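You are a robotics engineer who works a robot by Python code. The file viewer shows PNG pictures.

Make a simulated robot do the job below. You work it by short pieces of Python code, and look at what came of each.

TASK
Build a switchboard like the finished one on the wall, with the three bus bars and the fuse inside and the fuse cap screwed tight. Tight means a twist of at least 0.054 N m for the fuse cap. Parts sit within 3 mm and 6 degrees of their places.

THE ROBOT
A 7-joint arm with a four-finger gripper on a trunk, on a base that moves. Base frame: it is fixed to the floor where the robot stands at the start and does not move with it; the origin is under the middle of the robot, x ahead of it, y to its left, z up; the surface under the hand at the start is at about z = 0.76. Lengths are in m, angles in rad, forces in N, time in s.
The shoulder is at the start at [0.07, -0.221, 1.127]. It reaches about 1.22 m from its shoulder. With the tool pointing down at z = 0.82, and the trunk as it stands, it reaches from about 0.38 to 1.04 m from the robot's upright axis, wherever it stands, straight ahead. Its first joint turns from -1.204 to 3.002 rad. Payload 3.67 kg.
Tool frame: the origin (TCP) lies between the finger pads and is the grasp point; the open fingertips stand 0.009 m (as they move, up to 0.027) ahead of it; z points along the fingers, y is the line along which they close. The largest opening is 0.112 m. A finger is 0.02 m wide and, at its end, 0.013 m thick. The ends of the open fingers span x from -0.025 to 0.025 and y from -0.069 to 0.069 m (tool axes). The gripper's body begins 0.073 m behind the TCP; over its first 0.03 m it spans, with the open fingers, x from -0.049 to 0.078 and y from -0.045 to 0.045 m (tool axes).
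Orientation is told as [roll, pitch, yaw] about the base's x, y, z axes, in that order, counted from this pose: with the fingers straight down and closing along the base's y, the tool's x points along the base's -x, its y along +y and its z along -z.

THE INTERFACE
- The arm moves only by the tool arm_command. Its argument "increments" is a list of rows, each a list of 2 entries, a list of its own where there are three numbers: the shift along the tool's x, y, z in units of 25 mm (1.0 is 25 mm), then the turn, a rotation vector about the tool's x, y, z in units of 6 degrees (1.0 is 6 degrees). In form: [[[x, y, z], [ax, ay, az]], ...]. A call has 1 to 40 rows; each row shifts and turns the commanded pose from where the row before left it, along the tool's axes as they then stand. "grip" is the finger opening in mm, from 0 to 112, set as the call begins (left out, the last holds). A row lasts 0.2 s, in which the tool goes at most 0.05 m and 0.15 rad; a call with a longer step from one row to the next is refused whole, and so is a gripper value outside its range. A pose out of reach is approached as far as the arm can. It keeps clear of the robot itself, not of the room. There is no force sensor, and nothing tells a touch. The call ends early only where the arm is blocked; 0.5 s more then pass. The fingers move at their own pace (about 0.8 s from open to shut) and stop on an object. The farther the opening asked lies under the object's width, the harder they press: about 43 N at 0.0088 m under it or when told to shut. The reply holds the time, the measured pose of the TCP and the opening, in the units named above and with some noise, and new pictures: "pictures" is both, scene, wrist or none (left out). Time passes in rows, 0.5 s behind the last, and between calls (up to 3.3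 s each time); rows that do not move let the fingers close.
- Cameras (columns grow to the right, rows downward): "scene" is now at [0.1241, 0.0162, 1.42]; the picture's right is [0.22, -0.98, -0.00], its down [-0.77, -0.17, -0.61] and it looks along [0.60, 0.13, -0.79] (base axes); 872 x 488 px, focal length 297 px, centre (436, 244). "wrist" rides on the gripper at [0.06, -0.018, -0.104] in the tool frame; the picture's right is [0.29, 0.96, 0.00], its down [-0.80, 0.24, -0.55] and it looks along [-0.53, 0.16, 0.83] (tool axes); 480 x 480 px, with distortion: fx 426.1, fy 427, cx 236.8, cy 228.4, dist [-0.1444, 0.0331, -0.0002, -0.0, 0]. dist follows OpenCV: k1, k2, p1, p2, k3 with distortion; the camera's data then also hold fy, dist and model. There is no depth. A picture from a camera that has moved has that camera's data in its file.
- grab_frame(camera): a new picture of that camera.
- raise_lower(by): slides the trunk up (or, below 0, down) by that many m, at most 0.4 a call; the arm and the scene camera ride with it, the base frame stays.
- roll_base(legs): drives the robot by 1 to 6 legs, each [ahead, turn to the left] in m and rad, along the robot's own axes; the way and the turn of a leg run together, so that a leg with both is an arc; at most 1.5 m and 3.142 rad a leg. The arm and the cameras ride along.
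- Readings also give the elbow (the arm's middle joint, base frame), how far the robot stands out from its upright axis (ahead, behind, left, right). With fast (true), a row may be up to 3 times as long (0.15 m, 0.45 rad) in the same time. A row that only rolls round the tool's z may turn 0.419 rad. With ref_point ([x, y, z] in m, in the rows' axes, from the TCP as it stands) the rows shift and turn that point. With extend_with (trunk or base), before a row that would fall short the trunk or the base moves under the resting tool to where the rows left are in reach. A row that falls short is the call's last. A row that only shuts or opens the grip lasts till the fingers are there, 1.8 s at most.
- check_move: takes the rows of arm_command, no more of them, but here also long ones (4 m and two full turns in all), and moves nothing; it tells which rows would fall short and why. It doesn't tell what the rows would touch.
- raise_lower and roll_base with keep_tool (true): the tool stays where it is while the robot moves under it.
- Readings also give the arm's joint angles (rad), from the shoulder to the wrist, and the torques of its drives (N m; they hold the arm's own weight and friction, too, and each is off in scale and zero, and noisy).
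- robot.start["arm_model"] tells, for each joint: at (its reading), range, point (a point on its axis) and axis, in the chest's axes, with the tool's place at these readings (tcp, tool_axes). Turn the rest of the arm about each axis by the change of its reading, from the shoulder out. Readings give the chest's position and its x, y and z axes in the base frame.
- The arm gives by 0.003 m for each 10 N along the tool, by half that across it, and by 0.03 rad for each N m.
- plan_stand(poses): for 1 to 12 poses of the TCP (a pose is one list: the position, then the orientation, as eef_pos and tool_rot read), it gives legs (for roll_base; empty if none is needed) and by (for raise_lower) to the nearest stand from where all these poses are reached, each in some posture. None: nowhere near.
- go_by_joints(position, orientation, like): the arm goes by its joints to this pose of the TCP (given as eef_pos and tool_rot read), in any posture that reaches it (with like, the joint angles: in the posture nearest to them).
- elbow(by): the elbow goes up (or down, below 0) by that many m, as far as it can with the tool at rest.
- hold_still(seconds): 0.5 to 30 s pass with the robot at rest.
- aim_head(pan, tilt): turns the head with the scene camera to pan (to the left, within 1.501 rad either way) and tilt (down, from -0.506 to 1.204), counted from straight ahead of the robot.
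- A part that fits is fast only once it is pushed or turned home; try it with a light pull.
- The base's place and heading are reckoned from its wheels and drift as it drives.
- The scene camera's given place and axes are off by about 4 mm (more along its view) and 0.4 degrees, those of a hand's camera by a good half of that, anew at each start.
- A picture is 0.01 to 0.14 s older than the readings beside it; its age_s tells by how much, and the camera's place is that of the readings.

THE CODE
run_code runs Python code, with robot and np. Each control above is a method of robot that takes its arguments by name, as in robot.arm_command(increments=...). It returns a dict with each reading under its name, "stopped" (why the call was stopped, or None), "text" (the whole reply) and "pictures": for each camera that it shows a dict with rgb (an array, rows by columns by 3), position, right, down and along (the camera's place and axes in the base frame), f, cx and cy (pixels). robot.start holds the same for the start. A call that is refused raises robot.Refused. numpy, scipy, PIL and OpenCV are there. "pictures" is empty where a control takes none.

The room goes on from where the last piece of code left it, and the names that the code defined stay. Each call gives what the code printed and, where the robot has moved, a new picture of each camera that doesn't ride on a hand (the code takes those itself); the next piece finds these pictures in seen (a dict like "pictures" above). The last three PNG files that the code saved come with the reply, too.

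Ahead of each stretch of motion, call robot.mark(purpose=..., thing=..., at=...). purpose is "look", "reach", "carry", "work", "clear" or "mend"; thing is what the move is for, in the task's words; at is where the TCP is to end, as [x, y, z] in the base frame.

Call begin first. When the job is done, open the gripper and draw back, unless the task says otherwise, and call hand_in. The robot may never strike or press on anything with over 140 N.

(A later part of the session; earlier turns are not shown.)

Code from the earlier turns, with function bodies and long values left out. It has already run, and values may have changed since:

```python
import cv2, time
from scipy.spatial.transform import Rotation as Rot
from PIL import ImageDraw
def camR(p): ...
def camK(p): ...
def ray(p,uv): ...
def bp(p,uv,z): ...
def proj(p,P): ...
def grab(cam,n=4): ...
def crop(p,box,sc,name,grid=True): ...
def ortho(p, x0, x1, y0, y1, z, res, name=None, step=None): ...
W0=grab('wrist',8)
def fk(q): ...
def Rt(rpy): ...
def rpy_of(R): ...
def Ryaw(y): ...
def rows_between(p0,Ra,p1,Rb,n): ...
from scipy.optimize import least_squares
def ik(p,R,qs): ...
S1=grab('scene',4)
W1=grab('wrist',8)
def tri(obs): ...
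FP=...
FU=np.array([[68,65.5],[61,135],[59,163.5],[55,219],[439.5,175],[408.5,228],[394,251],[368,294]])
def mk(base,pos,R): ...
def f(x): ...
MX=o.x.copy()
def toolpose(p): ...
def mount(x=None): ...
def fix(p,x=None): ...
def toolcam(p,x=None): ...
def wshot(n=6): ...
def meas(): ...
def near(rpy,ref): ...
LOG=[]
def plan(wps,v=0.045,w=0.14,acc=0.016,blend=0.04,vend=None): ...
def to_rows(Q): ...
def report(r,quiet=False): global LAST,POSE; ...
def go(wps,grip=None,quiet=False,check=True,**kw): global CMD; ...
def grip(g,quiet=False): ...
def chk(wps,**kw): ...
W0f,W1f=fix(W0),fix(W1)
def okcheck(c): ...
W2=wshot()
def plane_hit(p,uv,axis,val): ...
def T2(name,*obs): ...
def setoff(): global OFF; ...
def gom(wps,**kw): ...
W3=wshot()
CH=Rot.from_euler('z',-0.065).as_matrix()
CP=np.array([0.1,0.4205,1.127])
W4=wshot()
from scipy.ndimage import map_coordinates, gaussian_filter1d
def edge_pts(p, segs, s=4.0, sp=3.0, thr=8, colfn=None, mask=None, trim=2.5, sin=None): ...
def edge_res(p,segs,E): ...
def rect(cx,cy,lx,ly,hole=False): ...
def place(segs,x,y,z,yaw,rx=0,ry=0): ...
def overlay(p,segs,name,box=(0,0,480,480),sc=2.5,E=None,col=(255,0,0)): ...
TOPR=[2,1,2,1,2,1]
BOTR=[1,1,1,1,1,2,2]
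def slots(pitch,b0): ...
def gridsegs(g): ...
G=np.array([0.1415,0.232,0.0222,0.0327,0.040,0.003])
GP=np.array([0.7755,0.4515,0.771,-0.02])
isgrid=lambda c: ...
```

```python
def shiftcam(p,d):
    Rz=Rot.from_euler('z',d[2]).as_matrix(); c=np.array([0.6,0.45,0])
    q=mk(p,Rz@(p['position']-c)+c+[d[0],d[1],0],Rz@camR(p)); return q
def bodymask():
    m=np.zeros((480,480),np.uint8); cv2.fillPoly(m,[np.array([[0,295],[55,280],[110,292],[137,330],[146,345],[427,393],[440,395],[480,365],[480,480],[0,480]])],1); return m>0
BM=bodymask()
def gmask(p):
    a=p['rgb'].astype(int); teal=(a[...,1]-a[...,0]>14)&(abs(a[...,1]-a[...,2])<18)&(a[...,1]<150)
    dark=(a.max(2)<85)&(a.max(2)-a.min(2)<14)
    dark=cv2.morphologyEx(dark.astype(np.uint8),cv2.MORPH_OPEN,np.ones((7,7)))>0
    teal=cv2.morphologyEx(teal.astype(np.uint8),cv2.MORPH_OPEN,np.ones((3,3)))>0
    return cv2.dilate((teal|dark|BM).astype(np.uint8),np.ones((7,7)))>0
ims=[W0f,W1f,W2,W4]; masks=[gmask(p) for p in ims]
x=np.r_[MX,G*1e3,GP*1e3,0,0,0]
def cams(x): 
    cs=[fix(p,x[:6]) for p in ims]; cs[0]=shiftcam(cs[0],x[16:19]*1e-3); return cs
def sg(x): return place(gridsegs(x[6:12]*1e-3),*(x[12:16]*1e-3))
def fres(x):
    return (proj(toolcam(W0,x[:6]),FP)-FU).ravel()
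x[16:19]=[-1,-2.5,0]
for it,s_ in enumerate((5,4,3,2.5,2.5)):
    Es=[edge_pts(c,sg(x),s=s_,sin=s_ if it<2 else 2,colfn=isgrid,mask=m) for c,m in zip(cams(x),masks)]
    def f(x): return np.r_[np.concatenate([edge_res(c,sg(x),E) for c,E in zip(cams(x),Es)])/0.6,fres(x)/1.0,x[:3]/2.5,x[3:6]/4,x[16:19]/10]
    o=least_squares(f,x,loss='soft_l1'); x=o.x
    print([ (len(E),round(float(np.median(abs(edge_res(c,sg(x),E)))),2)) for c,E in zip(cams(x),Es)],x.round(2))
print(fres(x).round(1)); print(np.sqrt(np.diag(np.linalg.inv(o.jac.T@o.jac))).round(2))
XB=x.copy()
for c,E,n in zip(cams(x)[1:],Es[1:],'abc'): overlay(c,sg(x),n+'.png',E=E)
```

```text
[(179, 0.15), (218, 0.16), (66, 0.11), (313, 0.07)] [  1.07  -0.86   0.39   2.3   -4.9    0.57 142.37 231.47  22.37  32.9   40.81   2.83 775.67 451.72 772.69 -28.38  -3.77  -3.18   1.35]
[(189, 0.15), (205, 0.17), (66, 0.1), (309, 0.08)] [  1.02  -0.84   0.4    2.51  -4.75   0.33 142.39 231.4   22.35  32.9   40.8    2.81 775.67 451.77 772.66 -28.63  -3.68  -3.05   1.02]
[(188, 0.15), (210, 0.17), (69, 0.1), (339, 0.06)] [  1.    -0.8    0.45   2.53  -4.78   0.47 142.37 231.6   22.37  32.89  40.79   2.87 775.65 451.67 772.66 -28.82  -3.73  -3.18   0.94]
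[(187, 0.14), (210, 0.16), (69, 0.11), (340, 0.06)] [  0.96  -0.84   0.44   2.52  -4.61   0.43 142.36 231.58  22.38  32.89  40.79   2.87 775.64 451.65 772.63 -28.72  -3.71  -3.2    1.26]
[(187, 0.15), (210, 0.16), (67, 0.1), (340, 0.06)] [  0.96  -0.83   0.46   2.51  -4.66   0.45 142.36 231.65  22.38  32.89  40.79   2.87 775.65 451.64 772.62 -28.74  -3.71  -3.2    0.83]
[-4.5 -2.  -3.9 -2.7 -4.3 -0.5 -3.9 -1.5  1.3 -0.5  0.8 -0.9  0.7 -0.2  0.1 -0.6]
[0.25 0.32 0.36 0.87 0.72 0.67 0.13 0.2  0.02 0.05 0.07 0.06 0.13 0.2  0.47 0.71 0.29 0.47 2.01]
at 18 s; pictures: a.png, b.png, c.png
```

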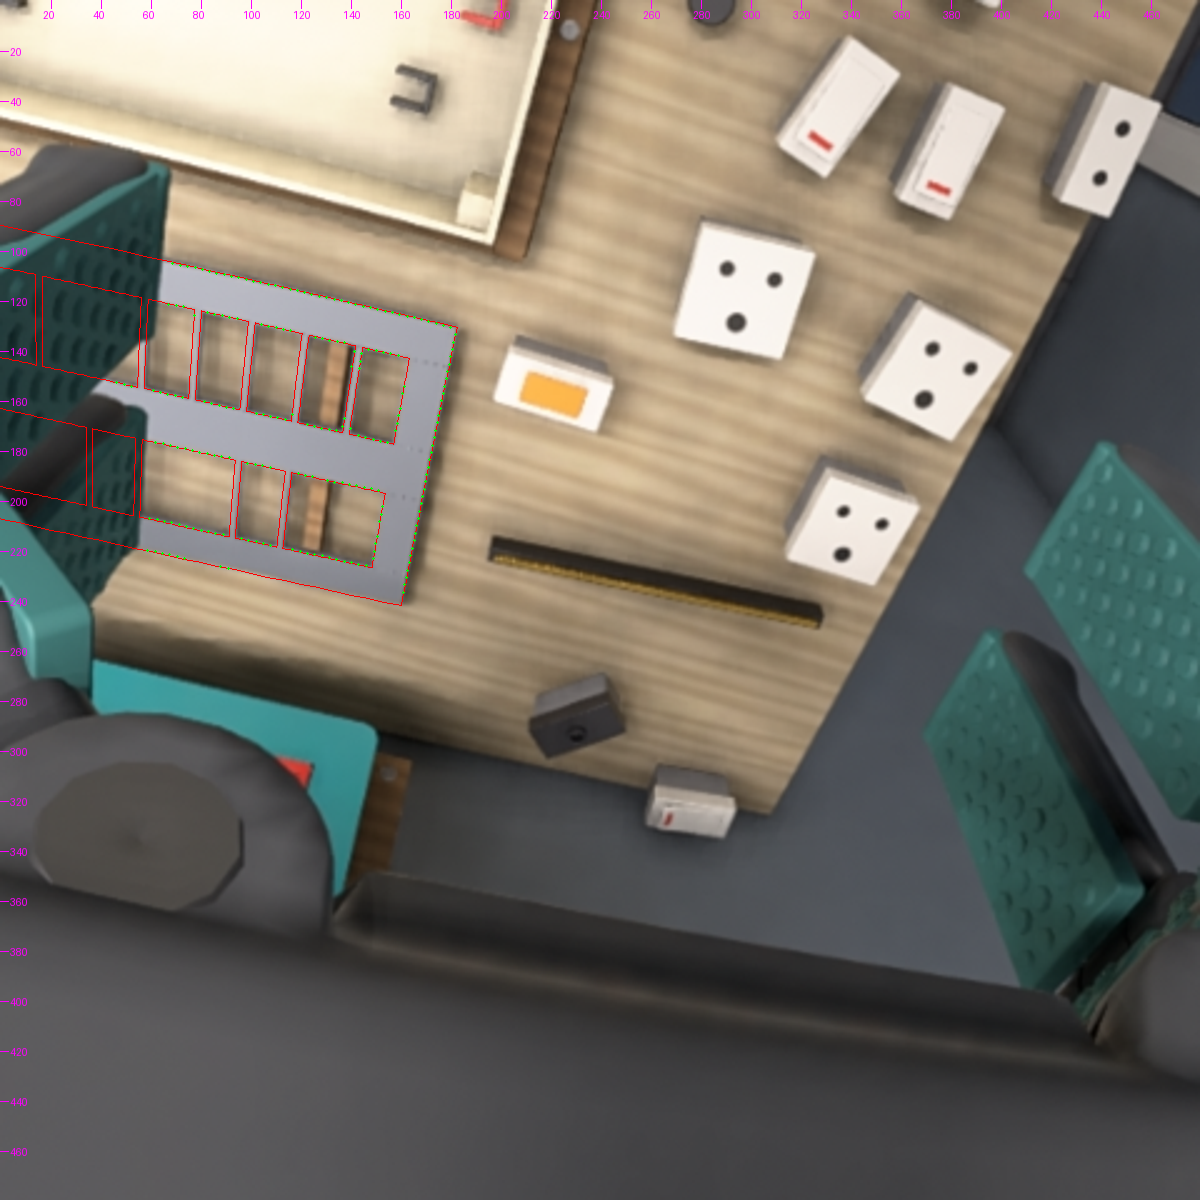

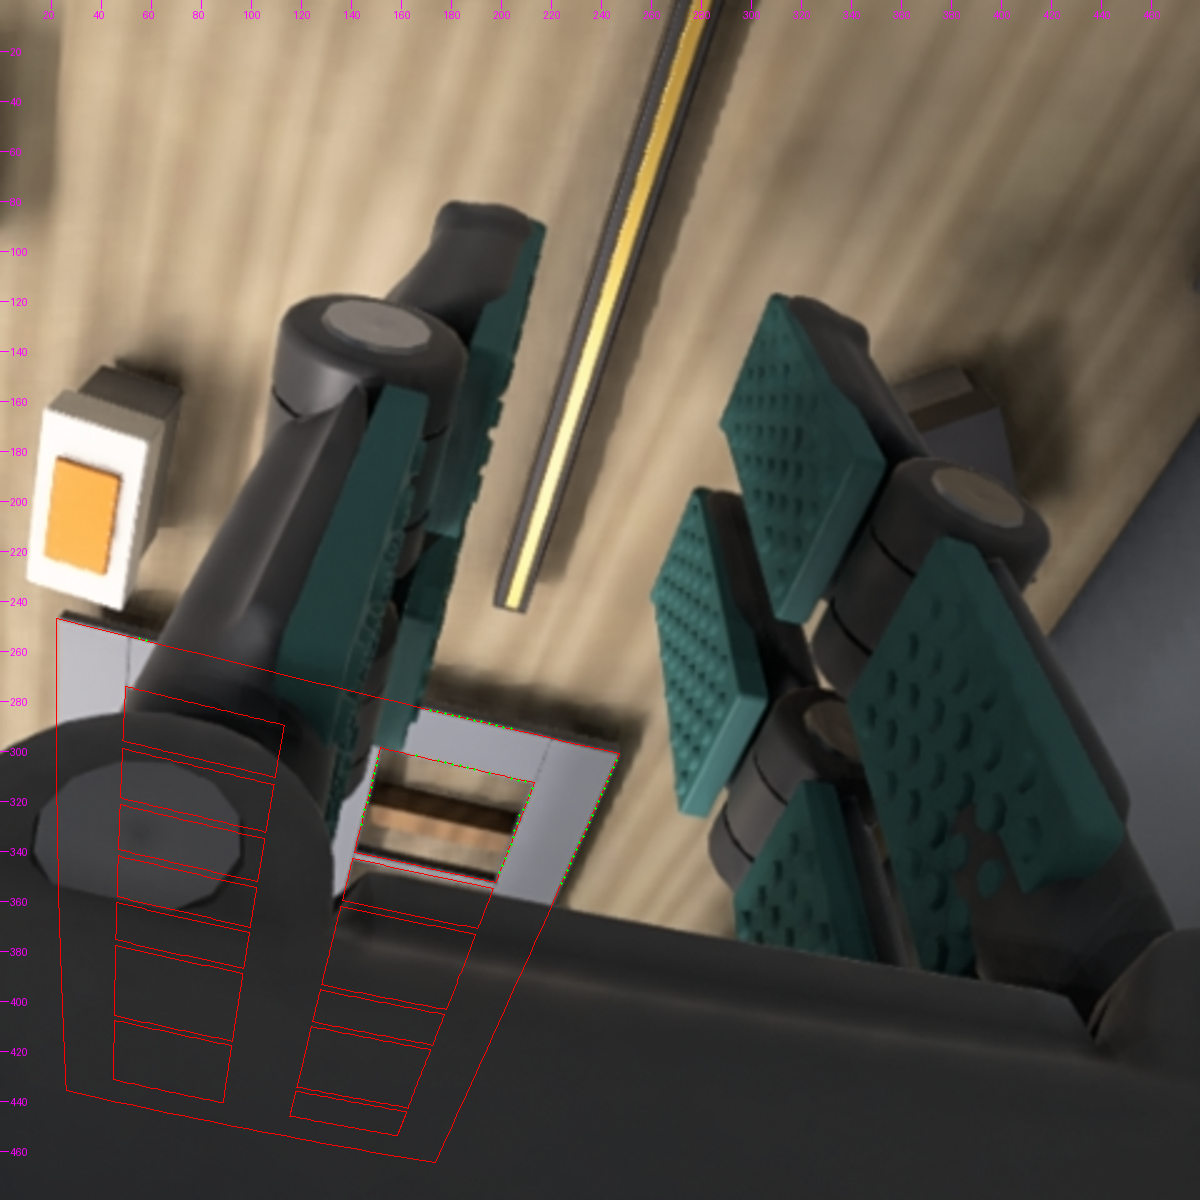

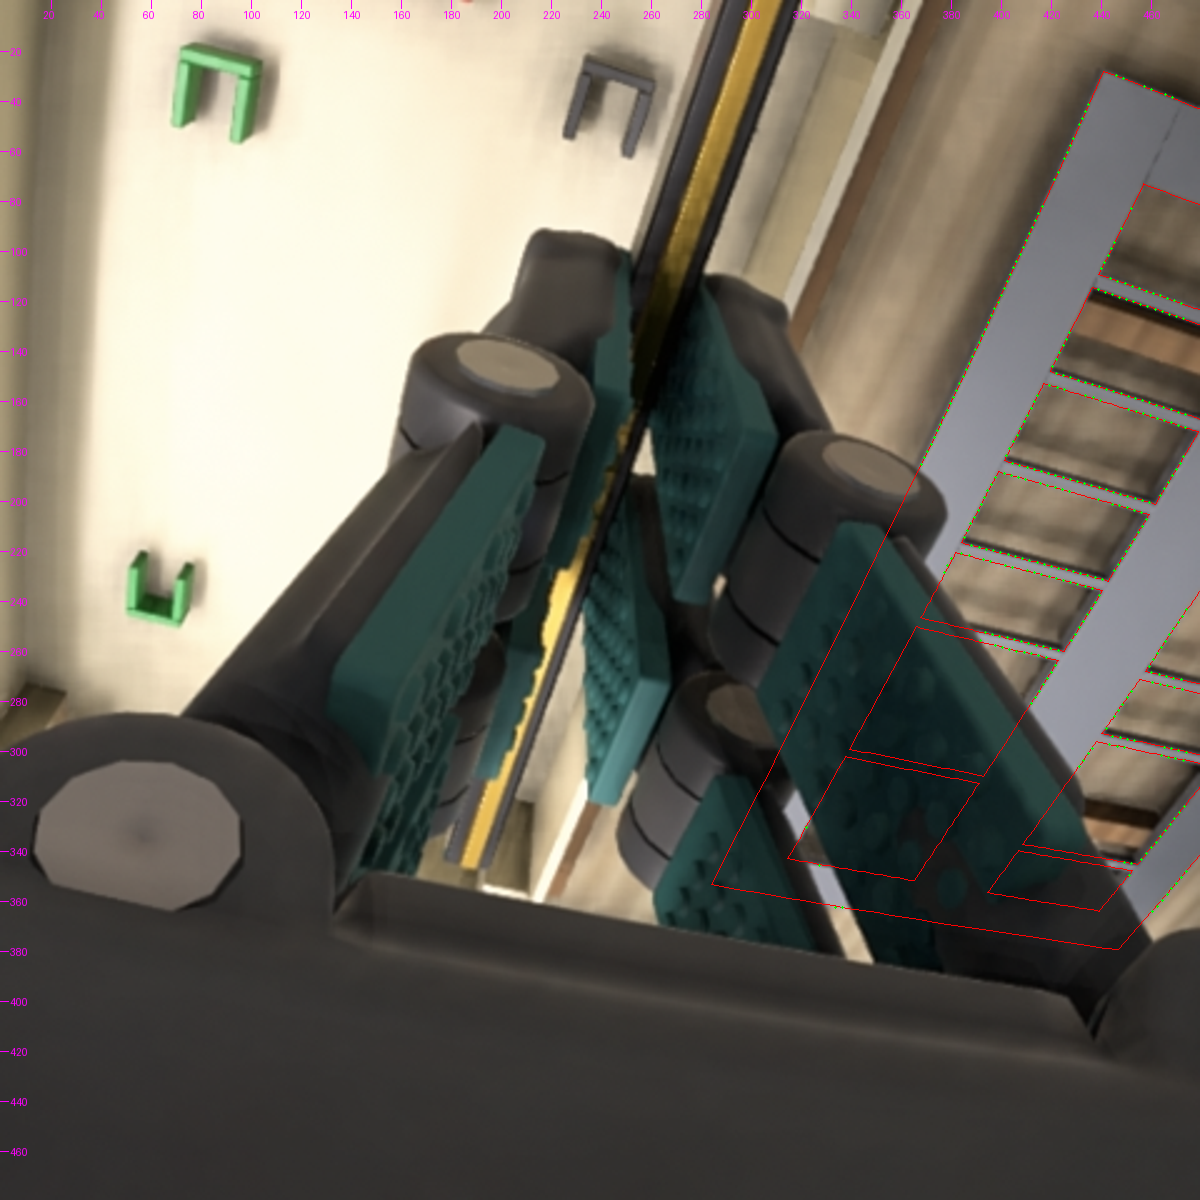

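```python
def intr(c,k):
    c=dict(c); c['f']=W0['f']*(1+k[0]*1e-3); c['fy']=W0['fy']*(1+k[0]*1e-3); c['cx']=W0['cx']+k[1]; c['cy']=W0['cy']+k[2]; return c
for name,pf,po in(('f free',(10,1,1),0.01),('tool off',(0.01,0.01,0.01),0.4),('both',(10,1,1),0.4)):
    y=np.r_[XB,np.zeros(6)]
    def f(y):
        cs=[intr(c,y[19:22]) for c in cams(y)]
        fr=(proj(intr(toolcam(W0,y[:6]),y[19:22]),FP+y[22:25]*1e-3)-FU).ravel()
        return np.r_[np.concatenate([edge_res(c,sg(y),E) for c,E in zip(cs,Es)])/0.3,fr/0.7,y[:3]/2.5,y[3:6]/4,y[16:19]/10,y[19:22]/np.array(pf),y[22:25]/po]
    o=least_squares(f,y,loss='soft_l1'); print(name,o.cost,o.x.round(2),'\n',(o.fun[-31:-15]*0.7).round(1))
```

```text
f free 97.45882413565802 [  2.3   -1.75  -1.44  10.45  -1.71   6.41 142.07 232.12  22.41  32.79  40.72   2.86 775.34 451.48 772.83 -30.87  -4.03  -3.08  -1.34   6.51  -4.33
  -2.6   -0.     0.     0.  ] 
 [-0.5  1.3 -0.1 -0.7 -0.6  0.9 -0.6 -0.9  0.4  0.   0.3 -0.8  0.4 -0.3  0.1 -1. ]
tool off 99.33888799222139 [ -0.22  -0.01  -1.13   5.57  -1.85   1.81 141.98 231.7   22.36  32.77  40.69   2.86 775.63 450.77 773.36 -30.21  -3.38  -2.63  -1.24   0.    -0.
  -0.    -1.8    1.08   0.03] 
 [-0.3  0.8  0.1 -1.  -0.4  0.7 -0.2 -1.   0.1  0.5  0.1 -0.4  0.3  0.1  0.1 -0.7]
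both 93.57163844555217 [  0.74  -1.14  -1.16   9.28  -0.58   4.7  142.07 231.92  22.38  32.79  40.72   2.86 775.39 451.1  773.17 -30.41  -3.7   -3.    -1.39   1.98  -2.96
  -1.83  -1.09   0.37   0.02] 
 [-0.2  1.2  0.1 -0.7 -0.4  1.  -0.3 -0.9  0.2  0.3  0.2 -0.5  0.3 -0.   0.  -0.8]
at 18 s; pictures: none, as the robot has not moved
```

```python
for i in range(3):
    t,R=meas(); print(t,rpy_of(R))
print(W4['t'],rpy_of(W4['R']))
crop(W4,(200,0,300,80),12,'a.png'); crop(W4,(40,0,130,70),12,'b.png'); crop(W4,(30,205,100,265),14,'c.png')
```

```text
[0.6251 0.5106 0.8763] [-0.0025  0.0042 -1.6257]
[0.6251 0.5106 0.8763] [-0.0025  0.0042 -1.6257]
[0.6251 0.5106 0.8763] [-0.0025  0.0042 -1.6257]
[0.6251 0.5106 0.8763] [-0.0025  0.0042 -1.6257]
at 18 s; pictures: a.png, b.png, c.png
```

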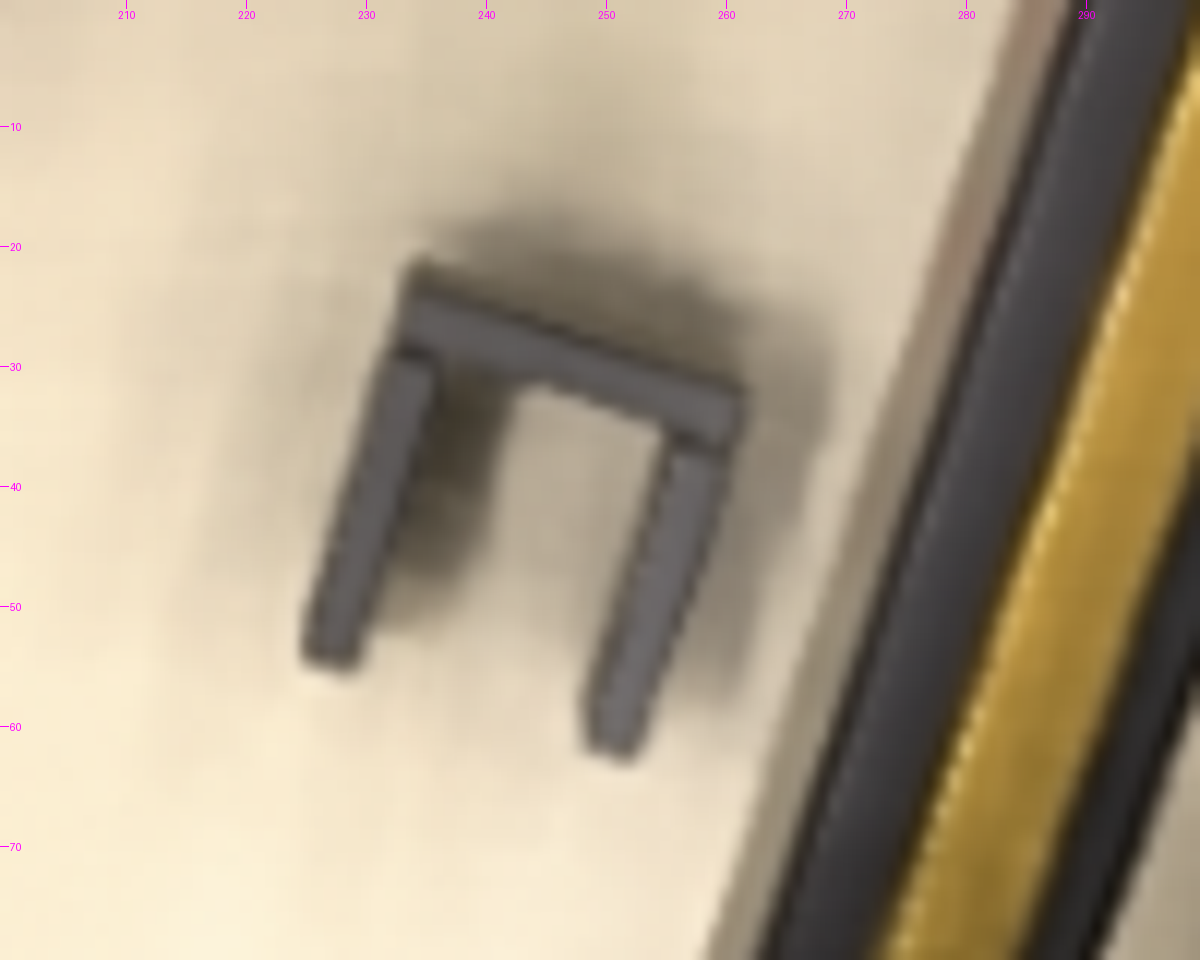

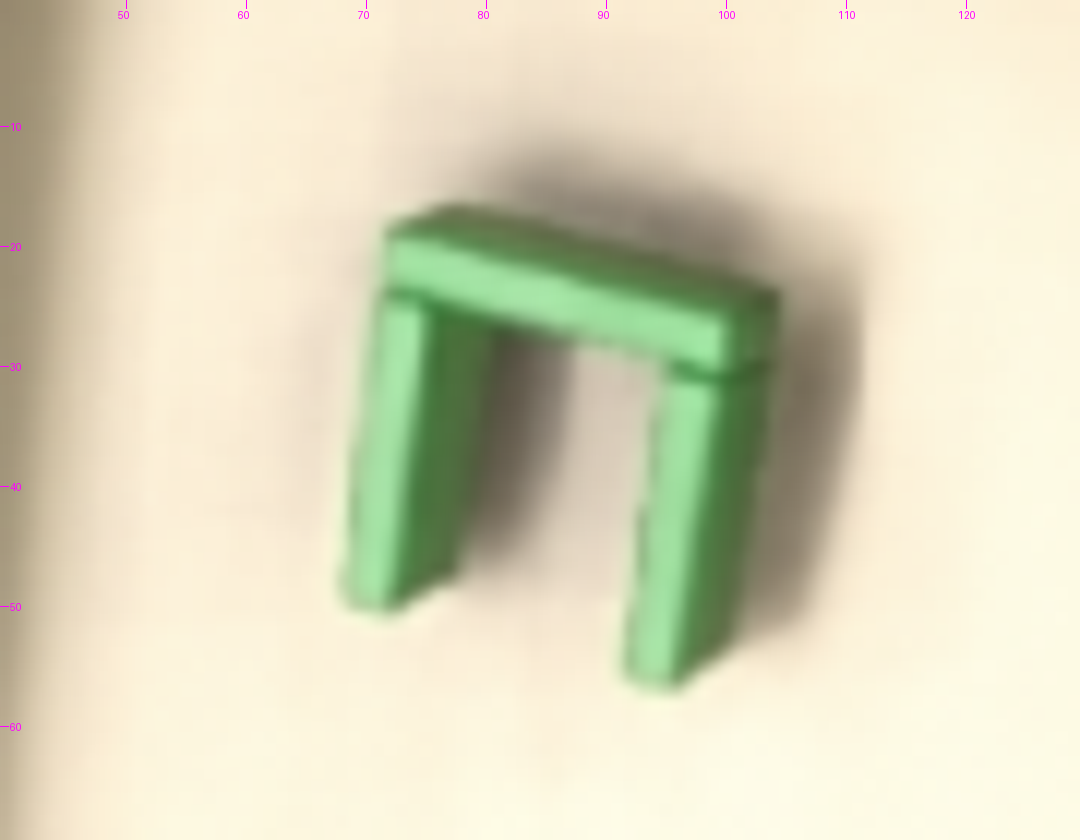

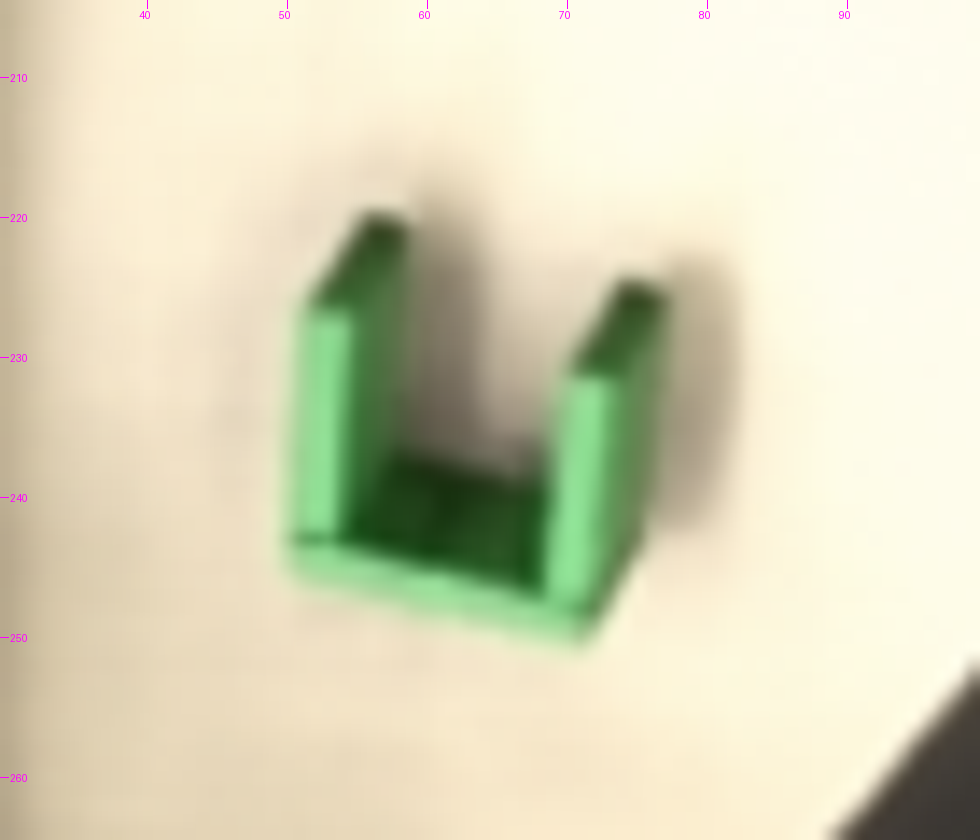

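```python
MX=XB[:6].copy(); G=XB[6:12]*1e-3; GP=XB[12:16]*1e-3
W0f,W1f,W2,W4=cams(XB); W3=fix(W3)
T2('blackL outer near',(W1f,[174.3,29.3]),(W4,[233.2,23.5]))
T2('blackL outer far',(W1f,[170.6,45.3]),(W4,[261.8,32.3]))
T2('blackL leg near',(W1f,[158.2,27.3]),(W4,[226.8,55.2]))
T2('blackL leg far',(W1f,[155.7,39.7]),(W4,[250.2,62.5]))
T2('greenR centre',(W0f,[402.7,140.7]),(W4,[62.8,235.5]))
T2('greenR leg near',(W0f,[412.5,139.5]),(W4,[53.2,226.5]))
T2('greenR leg far',(W0f,[406.7,149]),(W4,[72.2,231.3]))
for z in(0.772,0.776,0.78):
    print(z,'blk',bp(W4,[[233.2,23.5],[261.8,32.3],[236,29.8],[255,35.7],[226.8,55.2],[250.2,62.5]],z)[:,:2].ravel())
    print('  grnL',bp(W4,[[71.8,19],[100.2,25.8],[75.3,25],[95.2,30],[70.3,50.5],[93.7,56.8]],z)[:,:2].ravel())
    print('  grnR',bp(W4,[[50,245.5],[71.5,251],[53.8,243],[68.3,247],[53.2,226.5],[72.2,231.3]],z)[:,:2].ravel())
def rimsegs(LX,LY,t): return np.concatenate([rect(0,0,LX,LY),rect(0,0,LX-2*t,LY-2*t,True)])
BP=np.array([0.5785,0.4615,0.808,-0.058]); RD=np.array([0.15,0.24,0.003])
for c,n in((W0f,'a'),(W1f,'b'),(W4,'c')): overlay(c,place(rimsegs(*RD),*BP),n+'.png')
```

```text
blackL outer near [0.6135 0.5458 0.7718] [array([-0.3, -0. ]), array([ 0.1, -0.5])]
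blackL outer far [0.6266 0.5459 0.7798] [array([0., 0.]), array([-0. ,  0.1])]
blackL leg near [0.6138 0.5321 0.7776] [array([-0.1,  0. ]), array([-0. , -0.2])]
blackL leg far [0.625  0.5314 0.7774] [array([-0.1,  0. ]), array([-0. , -0.3])]
greenR centre [0.5389 0.4064 0.7713] [array([-0.3,  0.3]), array([-0.7, -0.4])]
greenR leg near [0.5338 0.4141 0.7743] [array([-0.5,  0.5]), array([-1. , -0.6])]
greenR leg far [0.5453 0.4134 0.7743] [array([-0.5,  0.5]), array([-1.1, -0.7])]
0.772 blk [0.6135 0.5456 0.6272 0.5449 0.6154 0.5432 0.6246 0.5427 0.6139 0.5309 0.6255 0.5302]
  grnL [0.5399 0.5318 0.5535 0.5314 0.5418 0.5295 0.5514 0.529  0.5402 0.5172 0.5518 0.5165]
  grnR [0.5314 0.3969 0.5451 0.396  0.5338 0.3995 0.543  0.3987 0.5335 0.412  0.5453 0.4113]
0.776 blk [0.6135 0.5461 0.6269 0.5454 0.6153 0.5437 0.6243 0.5433 0.6138 0.5317 0.6252 0.531 ]
  grnL [0.5413 0.5326 0.5546 0.5322 0.5431 0.5303 0.5525 0.5299 0.5415 0.5183 0.5529 0.5175]
  grnR [0.5329 0.4003 0.5464 0.3994 0.5353 0.4028 0.5443 0.402  0.535  0.4151 0.5465 0.4144]
0.78 blk [0.6134 0.5466 0.6266 0.546  0.6152 0.5443 0.624  0.5438 0.6138 0.5325 0.6249 0.5318]
  grnL [0.5426 0.5334 0.5557 0.5329 0.5444 0.5311 0.5536 0.5307 0.5429 0.5193 0.554  0.5186]
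  grnR [0.5344 0.4037 0.5476 0.4028 0.5368 0.4061 0.5456 0.4053 0.5365 0.4182 0.5478 0.4175]
at 18 s; pictures: a.png, b.png, c.png
```

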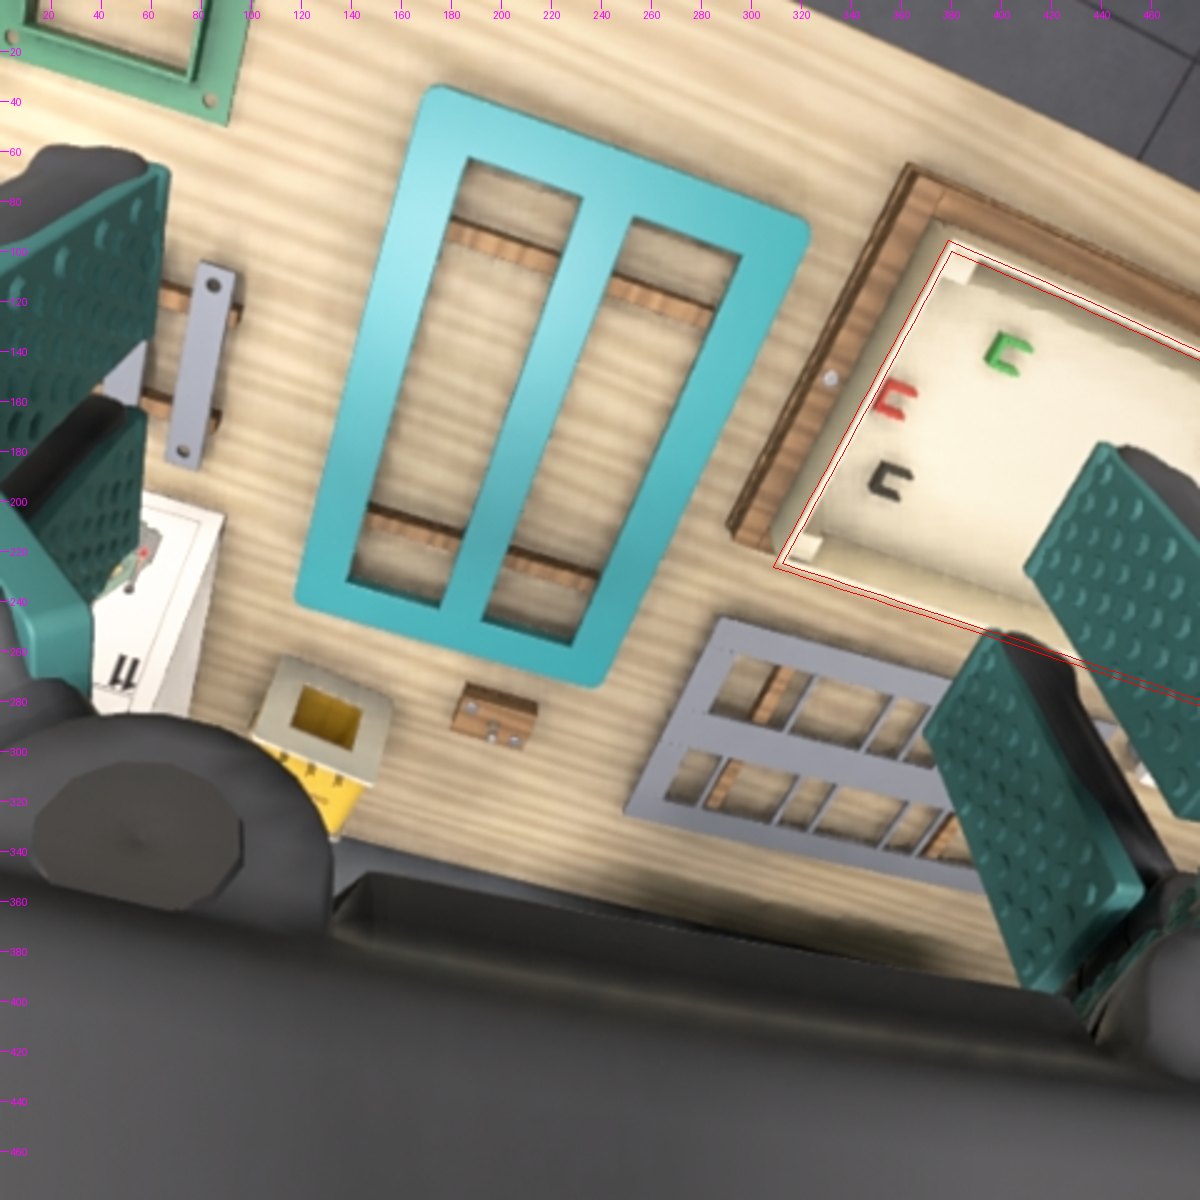

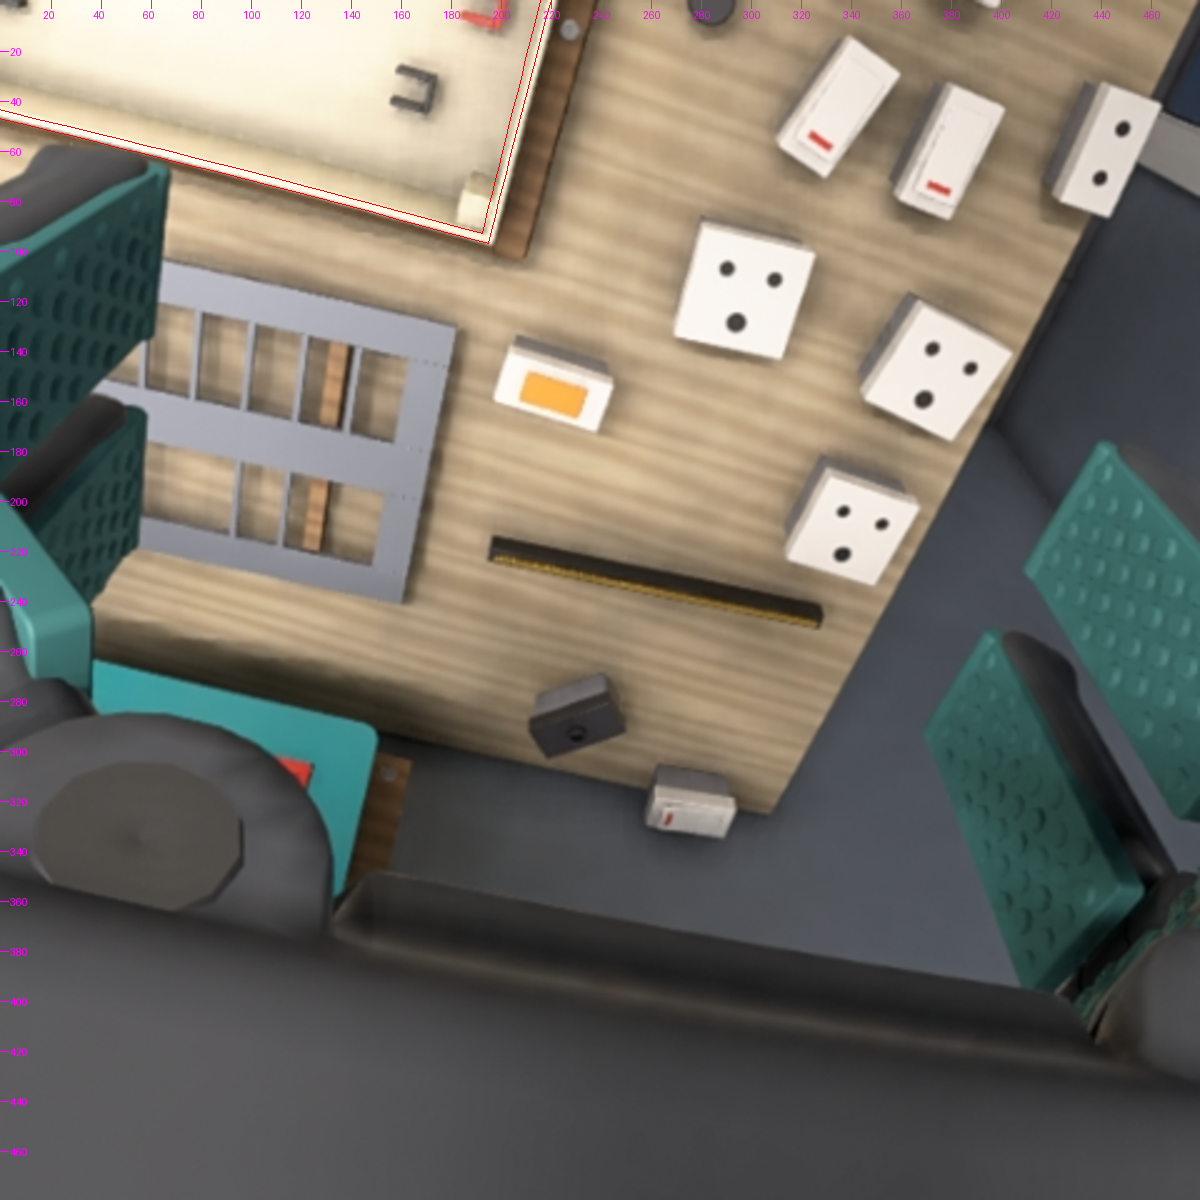

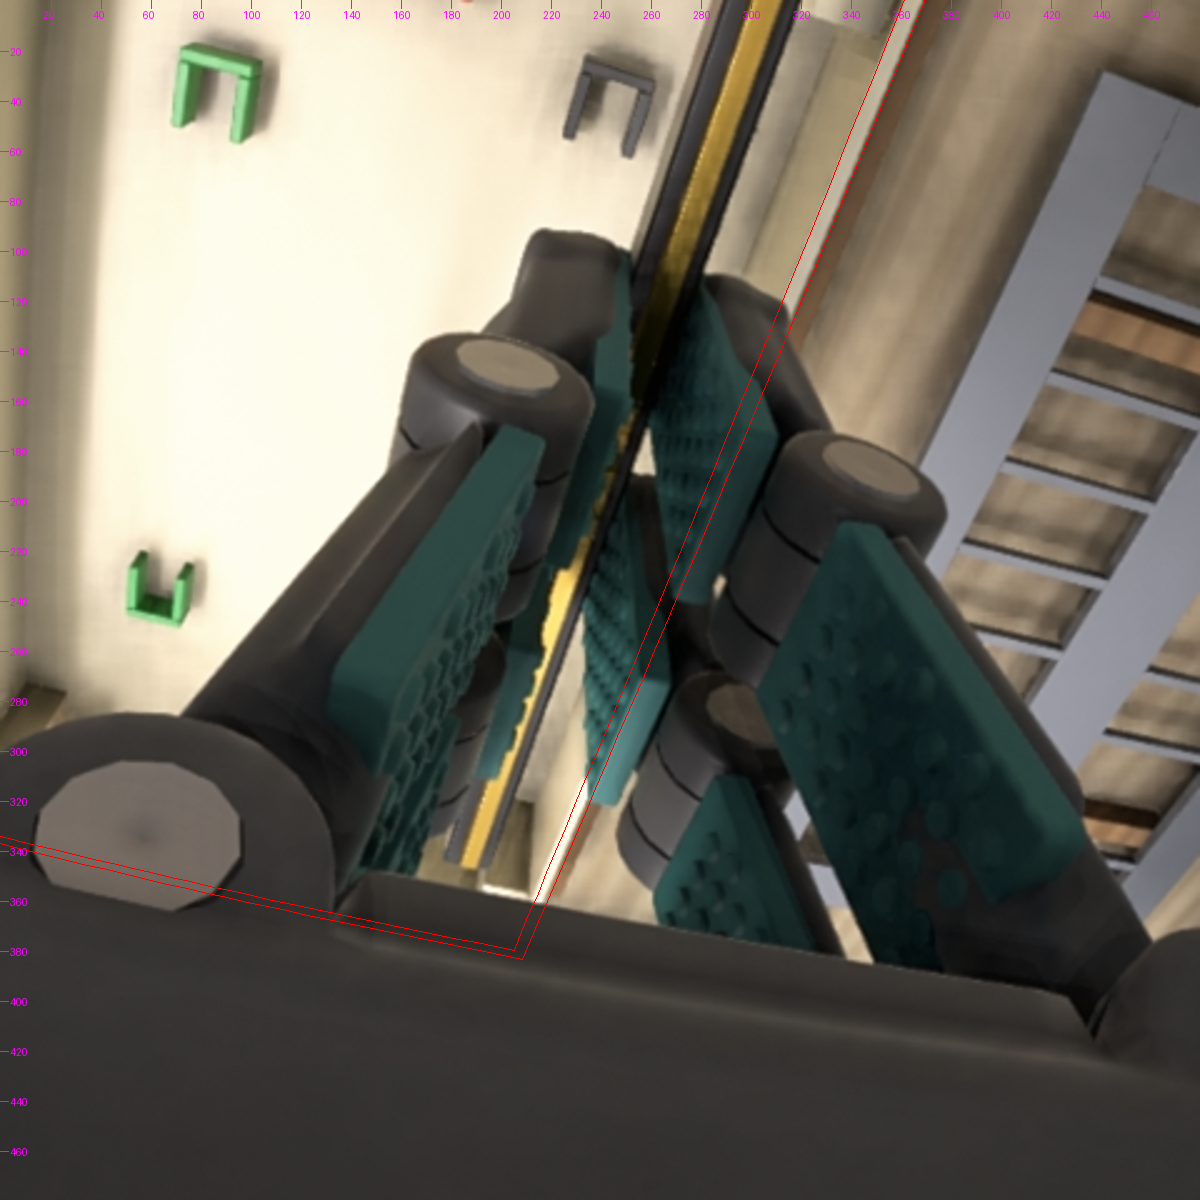

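```python
isrim=lambda c:c[0]>170 and c[1]>160
ims2=[W0f,W1f,W4]; m2=[masks[0],masks[1],masks[3]]
y=np.r_[RD,BP]*1e3; y[3]-=0.5; y[4]+=1.5
for it,s_ in enumerate((3,2.5,2)):
    sgs=lambda y:place(rimsegs(*(y[:3]*1e-3)),*(y[3:]*1e-3))
    Er=[edge_pts(c,sgs(y),s=s_,sin=1.5,colfn=isrim,mask=m,thr=6) for c,m in zip(ims2,m2)]
    o=least_squares(lambda y:np.concatenate([edge_res(c,sgs(y),E) for c,E in zip(ims2,Er)])/0.3,y,loss='soft_l1'); y=o.x
    print(y.round(2),[(len(E),round(float(np.median(abs(edge_res(c,sgs(y),E)))),2)) for c,E in zip(ims2,Er)])
RD=y[:3]*1e-3; BP=y[3:]*1e-3
T2('bar strip end',(W1f,[197,222.3]),(W2,[204.5,242.7]))
T2('lamp foot',(W1f,[242.3,145]),(W2,[41.5,145.5]))
T2('lamp face c2',(W1f,[238,172.3]),(W2,[58,176.3]))
T2('fuse hole',(W1f,[230.2,292.8]),(W3,[447.5,318.5]))
for z in(0.77,0.773): print(z,bp(W3,[[177.5,343.5],[194.7,347.3]],z).mean(0), bp(W2,[[197,241.5],[209.5,244.7]],z).mean(0),bp(W1f,[[195.2,222],[328.3,248.5]],z))
crop(W3,(360,200,480,370),7,'a.png'); crop(W2,(340,130,440,220),8,'b.png'); crop(W3,(150,290,260,370),10,'c.png')
```

```text
[150.16 241.37   2.91 577.55 462.73 809.14 -61.42] [(213, 0.14), (189, 0.15), (102, 0.19)]
[150.03 241.65   2.86 577.39 462.6  809.86 -61.78] [(211, 0.16), (190, 0.19), (109, 0.25)]
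[149.82 242.29   2.85 577.04 462.32 811.34 -61.83] [(210, 0.16), (191, 0.18), (112, 0.25)]
bar strip end [0.8133 0.6032 0.7729] [array([-0.2,  0.2]), array([-0.3, -0.5])]
lamp foot [0.7143 0.6333 0.7611] [array([ 0., -0.]), array([0. , 0.1])]
lamp face c2 [0.7334 0.6332 0.788 ] [array([ 0.1, -0.1]), array([0.1, 0.2])]
fuse hole [0.8976 0.6612 0.7874] [array([-0.1,  0.6]), array([-1.8, -1.1])]
0.77 [0.8139 0.603  0.77  ] [0.8132 0.6003 0.77  ] [[0.8149 0.6014 0.77  ]
 [0.816  0.7641 0.77  ]]
0.773 [0.8135 0.6065 0.773 ] [0.8129 0.6025 0.773 ] [[0.8129 0.6013 0.773 ]
 [0.814  0.7629 0.773 ]]
at 18 s; pictures: a.png, b.png, c.png
```

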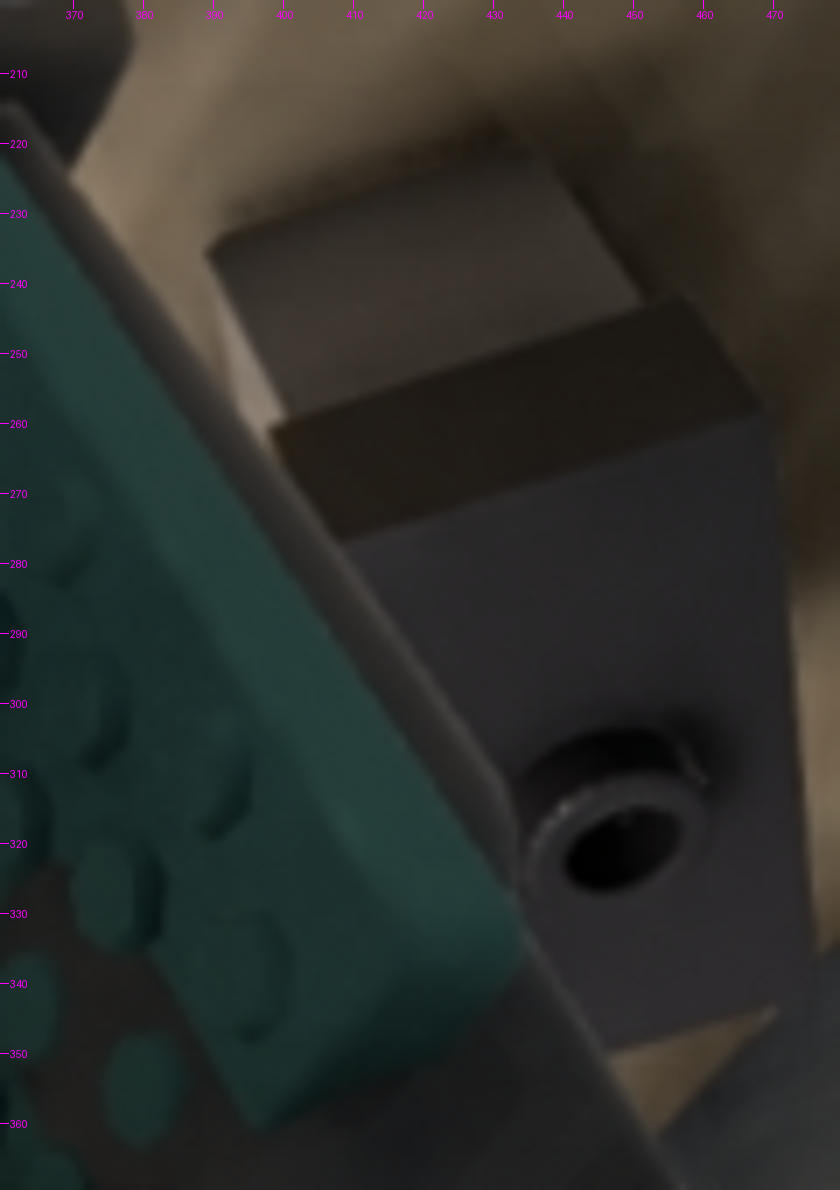

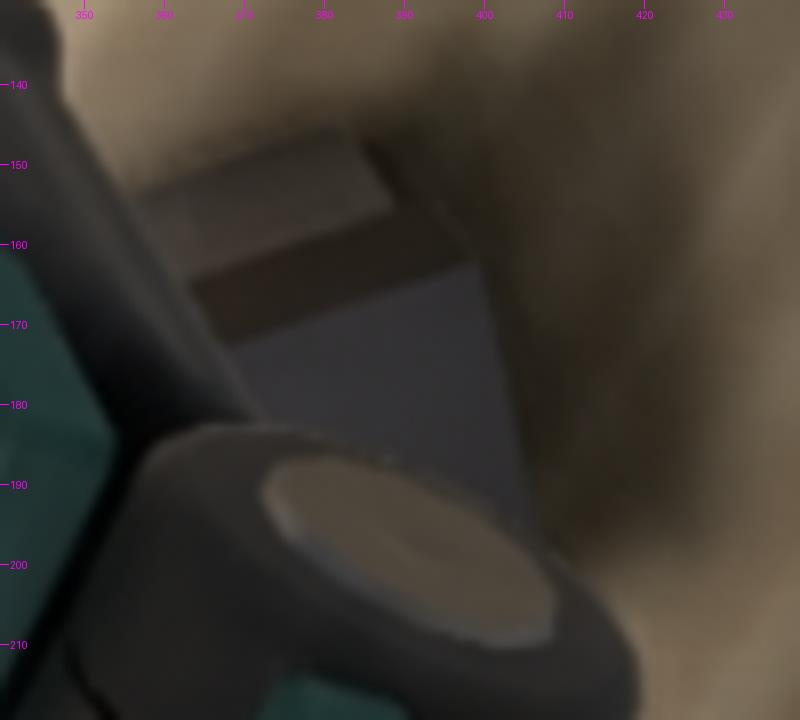

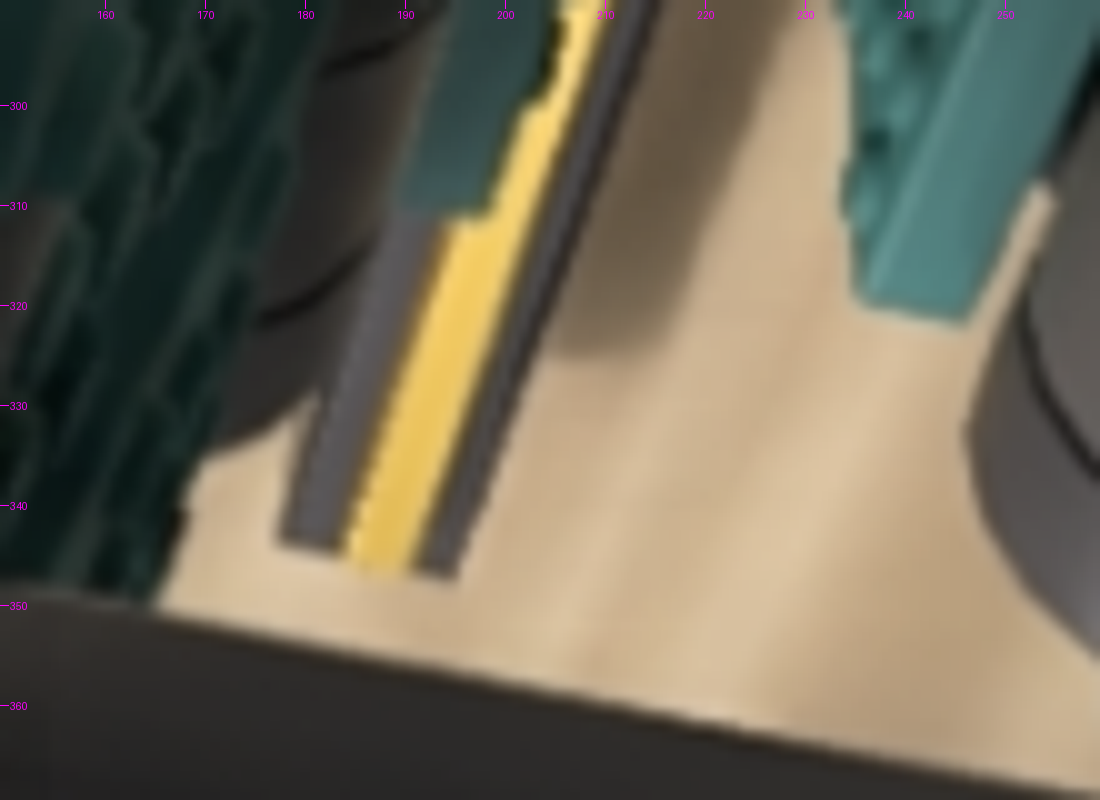

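```python
T2('corner',(W1f,[249.3,292]),(W2,[399.3,162.2]),(W3,[469,258]))
for z in(0.786,0.788): print(z,bp(W1f,[249.3,292],z),bp(W2,[399.3,162.2],z),bp(W3,[469,258],z))
print(bp(W2,[382,145],0.761),bp(W3,[435,219],0.761))
print('bar shadow end',bp(W2,[220,232],0.761),bp(W3,[211,325],0.761))
print(W2['t'],W3['t'],rpy_of(W2['R']),rpy_of(W3['R']))
```

```text
corner [0.8928 0.6845 0.7844] [array([-0.1,  0.1]), array([ 1.2, -1.2]), array([-2.2,  1.2])]
0.786 [0.8912 0.6842 0.786 ] [0.8917 0.6843 0.786 ] [0.8919 0.6861 0.786 ]
0.788 [0.8895 0.6837 0.788 ] [0.8907 0.685  0.788 ] [0.8901 0.6872 0.788 ]
[0.8912 0.6823 0.761 ] [0.8903 0.6848 0.761 ]
bar shadow end [0.8219 0.6045 0.761 ] [0.823  0.6088 0.761 ]
[0.8116 0.6849 0.8671] [0.8151 0.6837 0.7878] [-0.0005 -0.0029 -1.5921] [-0.0049  0.006  -1.5916]
at 18 s; pictures: none, as the robot has not moved
```

```python
MXF=np.array([1.1849,-1.8457,-1.1744,1.1207,1.1071,-0.3076])
for mx in(MXF,MX):
    TC=toolcam(W4,mx)
    print('tips',plane_hit(TC,[[251,100],[282,110]],0,0.025))
    print('strip centre on y=0',plane_hit(TC,[[187.7,346.5],[205,300],[268,110],[305.5,0]],1,0.0))
    for z in(0.013,0.015,0.017): print(z,plane_hit(TC,[[177.5,343.5],[194.7,347.3],[183.8,345.5],[190.8,347],[286,0],[298.5,0],[312,0],[318.5,0]],2,z)[:,:2].ravel())
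# joint fit with a free wrist tilt and shift for each view
def wobble(p,d):
    piv=p['t']-p['R'][:,2]*0.2215; Rw=Rot.from_rotvec(np.array(d[3:6])*1e-3).as_matrix()
    q=mk(p,Rw@(p['position']-piv)+piv+np.array(d[:3])*1e-3,Rw@camR(p)); q['raw']=p.get('raw',p); q['t']=Rw@(p['t']-piv)+piv+np.array(d[:3])*1e-3; q['R']=Rw@p['R']; return q
ims=[W0,W1,W2,W4]
def cams2(x):
    cs=[wobble(fix(p,x[:6]),x[26+6*i:32+6*i]) for i,p in enumerate(ims)]; cs[0]=shiftcam(cs[0],x[16:19]*1e-3); return cs
def f(x):
    cs=cams2(x); rs=place(rimsegs(*(x[19:22]*1e-3)),*(x[22:26]*1e-3))
    return np.r_[np.concatenate([edge_res(c,sg(x),E) for c,E in zip(cs,Es)])/0.5,np.concatenate([edge_res(cs[i],rs,E) for i,E in zip((0,1,3),Er)])/0.8,fres(x)/0.7,x[:3]/2.5,x[3:6]/4,x[16:19]/10,(x[26:].reshape(-1,6)/[.5,.5,.5,4,4,3]).ravel()]
o=least_squares(f,np.r_[XB,RD*1e3,BP*1e3,np.zeros(24)],loss='soft_l1'); x=o.x
print(x[:6].round(2),x[6:16].round(2),x[16:19].round(2),x[19:26].round(2)); print(x[26:].reshape(-1,6).round(1)); print(fres(x).round(1)); XC=x.copy()
```

```text
tips [[ 0.025  -0.0045  0.0251]
 [ 0.025   0.0056  0.0244]]
strip centre on y=0 [[-0.0755  0.      0.0123]
 [-0.0457  0.      0.0098]
 [ 0.0263  0.      0.0155]
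 [ 0.0574  0.      0.0168]]
0.013 [-0.0758 -0.0043 -0.0759  0.003  -0.0762 -0.0016 -0.0762  0.0014  0.056  -0.0053  0.057  -0.0023  0.058   0.001   0.0585  0.0025]
0.015 [-0.0781 -0.0041 -0.0782  0.0034 -0.0785 -0.0013 -0.0786  0.0018  0.0559 -0.0051  0.0569 -0.002   0.058   0.0013  0.0585  0.0029]
0.017 [-0.0804 -0.0038 -0.0806  0.0038 -0.0808 -0.0009 -0.0809  0.0021  0.0558 -0.0049  0.0568 -0.0017  0.0579  0.0017  0.0585  0.0033]
tips [[ 0.025  -0.0041  0.0231]
 [ 0.025   0.0058  0.0224]]
strip centre on y=0 [[-0.0711  0.      0.0086]
 [-0.0423  0.      0.0063]
 [ 0.0268  0.      0.0119]
 [ 0.0566  0.      0.0132]]
0.013 [-0.0757 -0.0037 -0.0758  0.0036 -0.0761 -0.0009 -0.0761  0.002   0.0551 -0.0047  0.0561 -0.0017  0.0572  0.0015  0.0577  0.0031]
0.015 [-0.078  -0.0034 -0.0782  0.004  -0.0784 -0.0006 -0.0785  0.0024  0.055  -0.0045  0.056  -0.0014  0.0571  0.0019  0.0576  0.0035]
0.017 [-0.0804 -0.0032 -0.0805  0.0044 -0.0808 -0.0003 -0.0808  0.0027  0.0549 -0.0042  0.0559 -0.0011  0.057   0.0022  0.0576  0.0038]
[ 1.3  -1.61 -1.18  2.64  0.19  0.01] [141.3  230.21  22.22  32.63  40.5    2.84 774.23 453.66 774.9  -28.76] [0.49 1.12 0.05] [147.86 240.75   2.78 576.77 464.16 815.2  -62.44]
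[[ 0.   0.  -0.1  0.4  1.6  0. ]
 [-0.   0.2  0.3  3.2 -3.3  0.5]
 [-0.1 -0.1 -0.1 -3.2  2.3 -0.6]
 [ 0.1 -0.1 -0.1 -0.5 -0.4  0.4]]
[-0.   0.7  0.2 -1.  -0.4  0.8 -0.4 -0.8  0.1  0.6  0.1 -0.3  0.3  0.1  0.  -0.6]
at 18 s; pictures: none, as the robot has not moved
```

```python
MX=XC[:6].copy()
OFF=np.array([0.0,0.0012,0.0015,0,0,0.001])
gom([[0.617,0.466,0.862,0,0,-1.636],[0.6147,0.4600,0.810,0,0,-1.636]],blend=0.03,vend=(0.02,0.012))
W5=wshot(); S5=grab('scene',4); crop(W5,(130,270,290,380),8,'a.png'); crop(S5,(400,250,500,305),14,'b.png');crop(W5,(0,0,480,480),2,'c.png')
```

```text
t 19.9 stop None pose [ 0.614   0.4589  0.809  -0.0045  0.004  -1.6351] err mm/mrad [-0.7  0.1  0.5 -4.5  4.   1.9] open 0.008 
   q [2.143, 0.112, 0.794, 2.155, 1.801, 0.717, 0.133] tq [38.08, 5.58, 6.58, -4.22, -0.09, -0.02, 0.44] elb [0.6038, 0.1323, 1.3866] chest z 1.1273
at 20 s; pictures: scene, a.png, b.png, c.png
```

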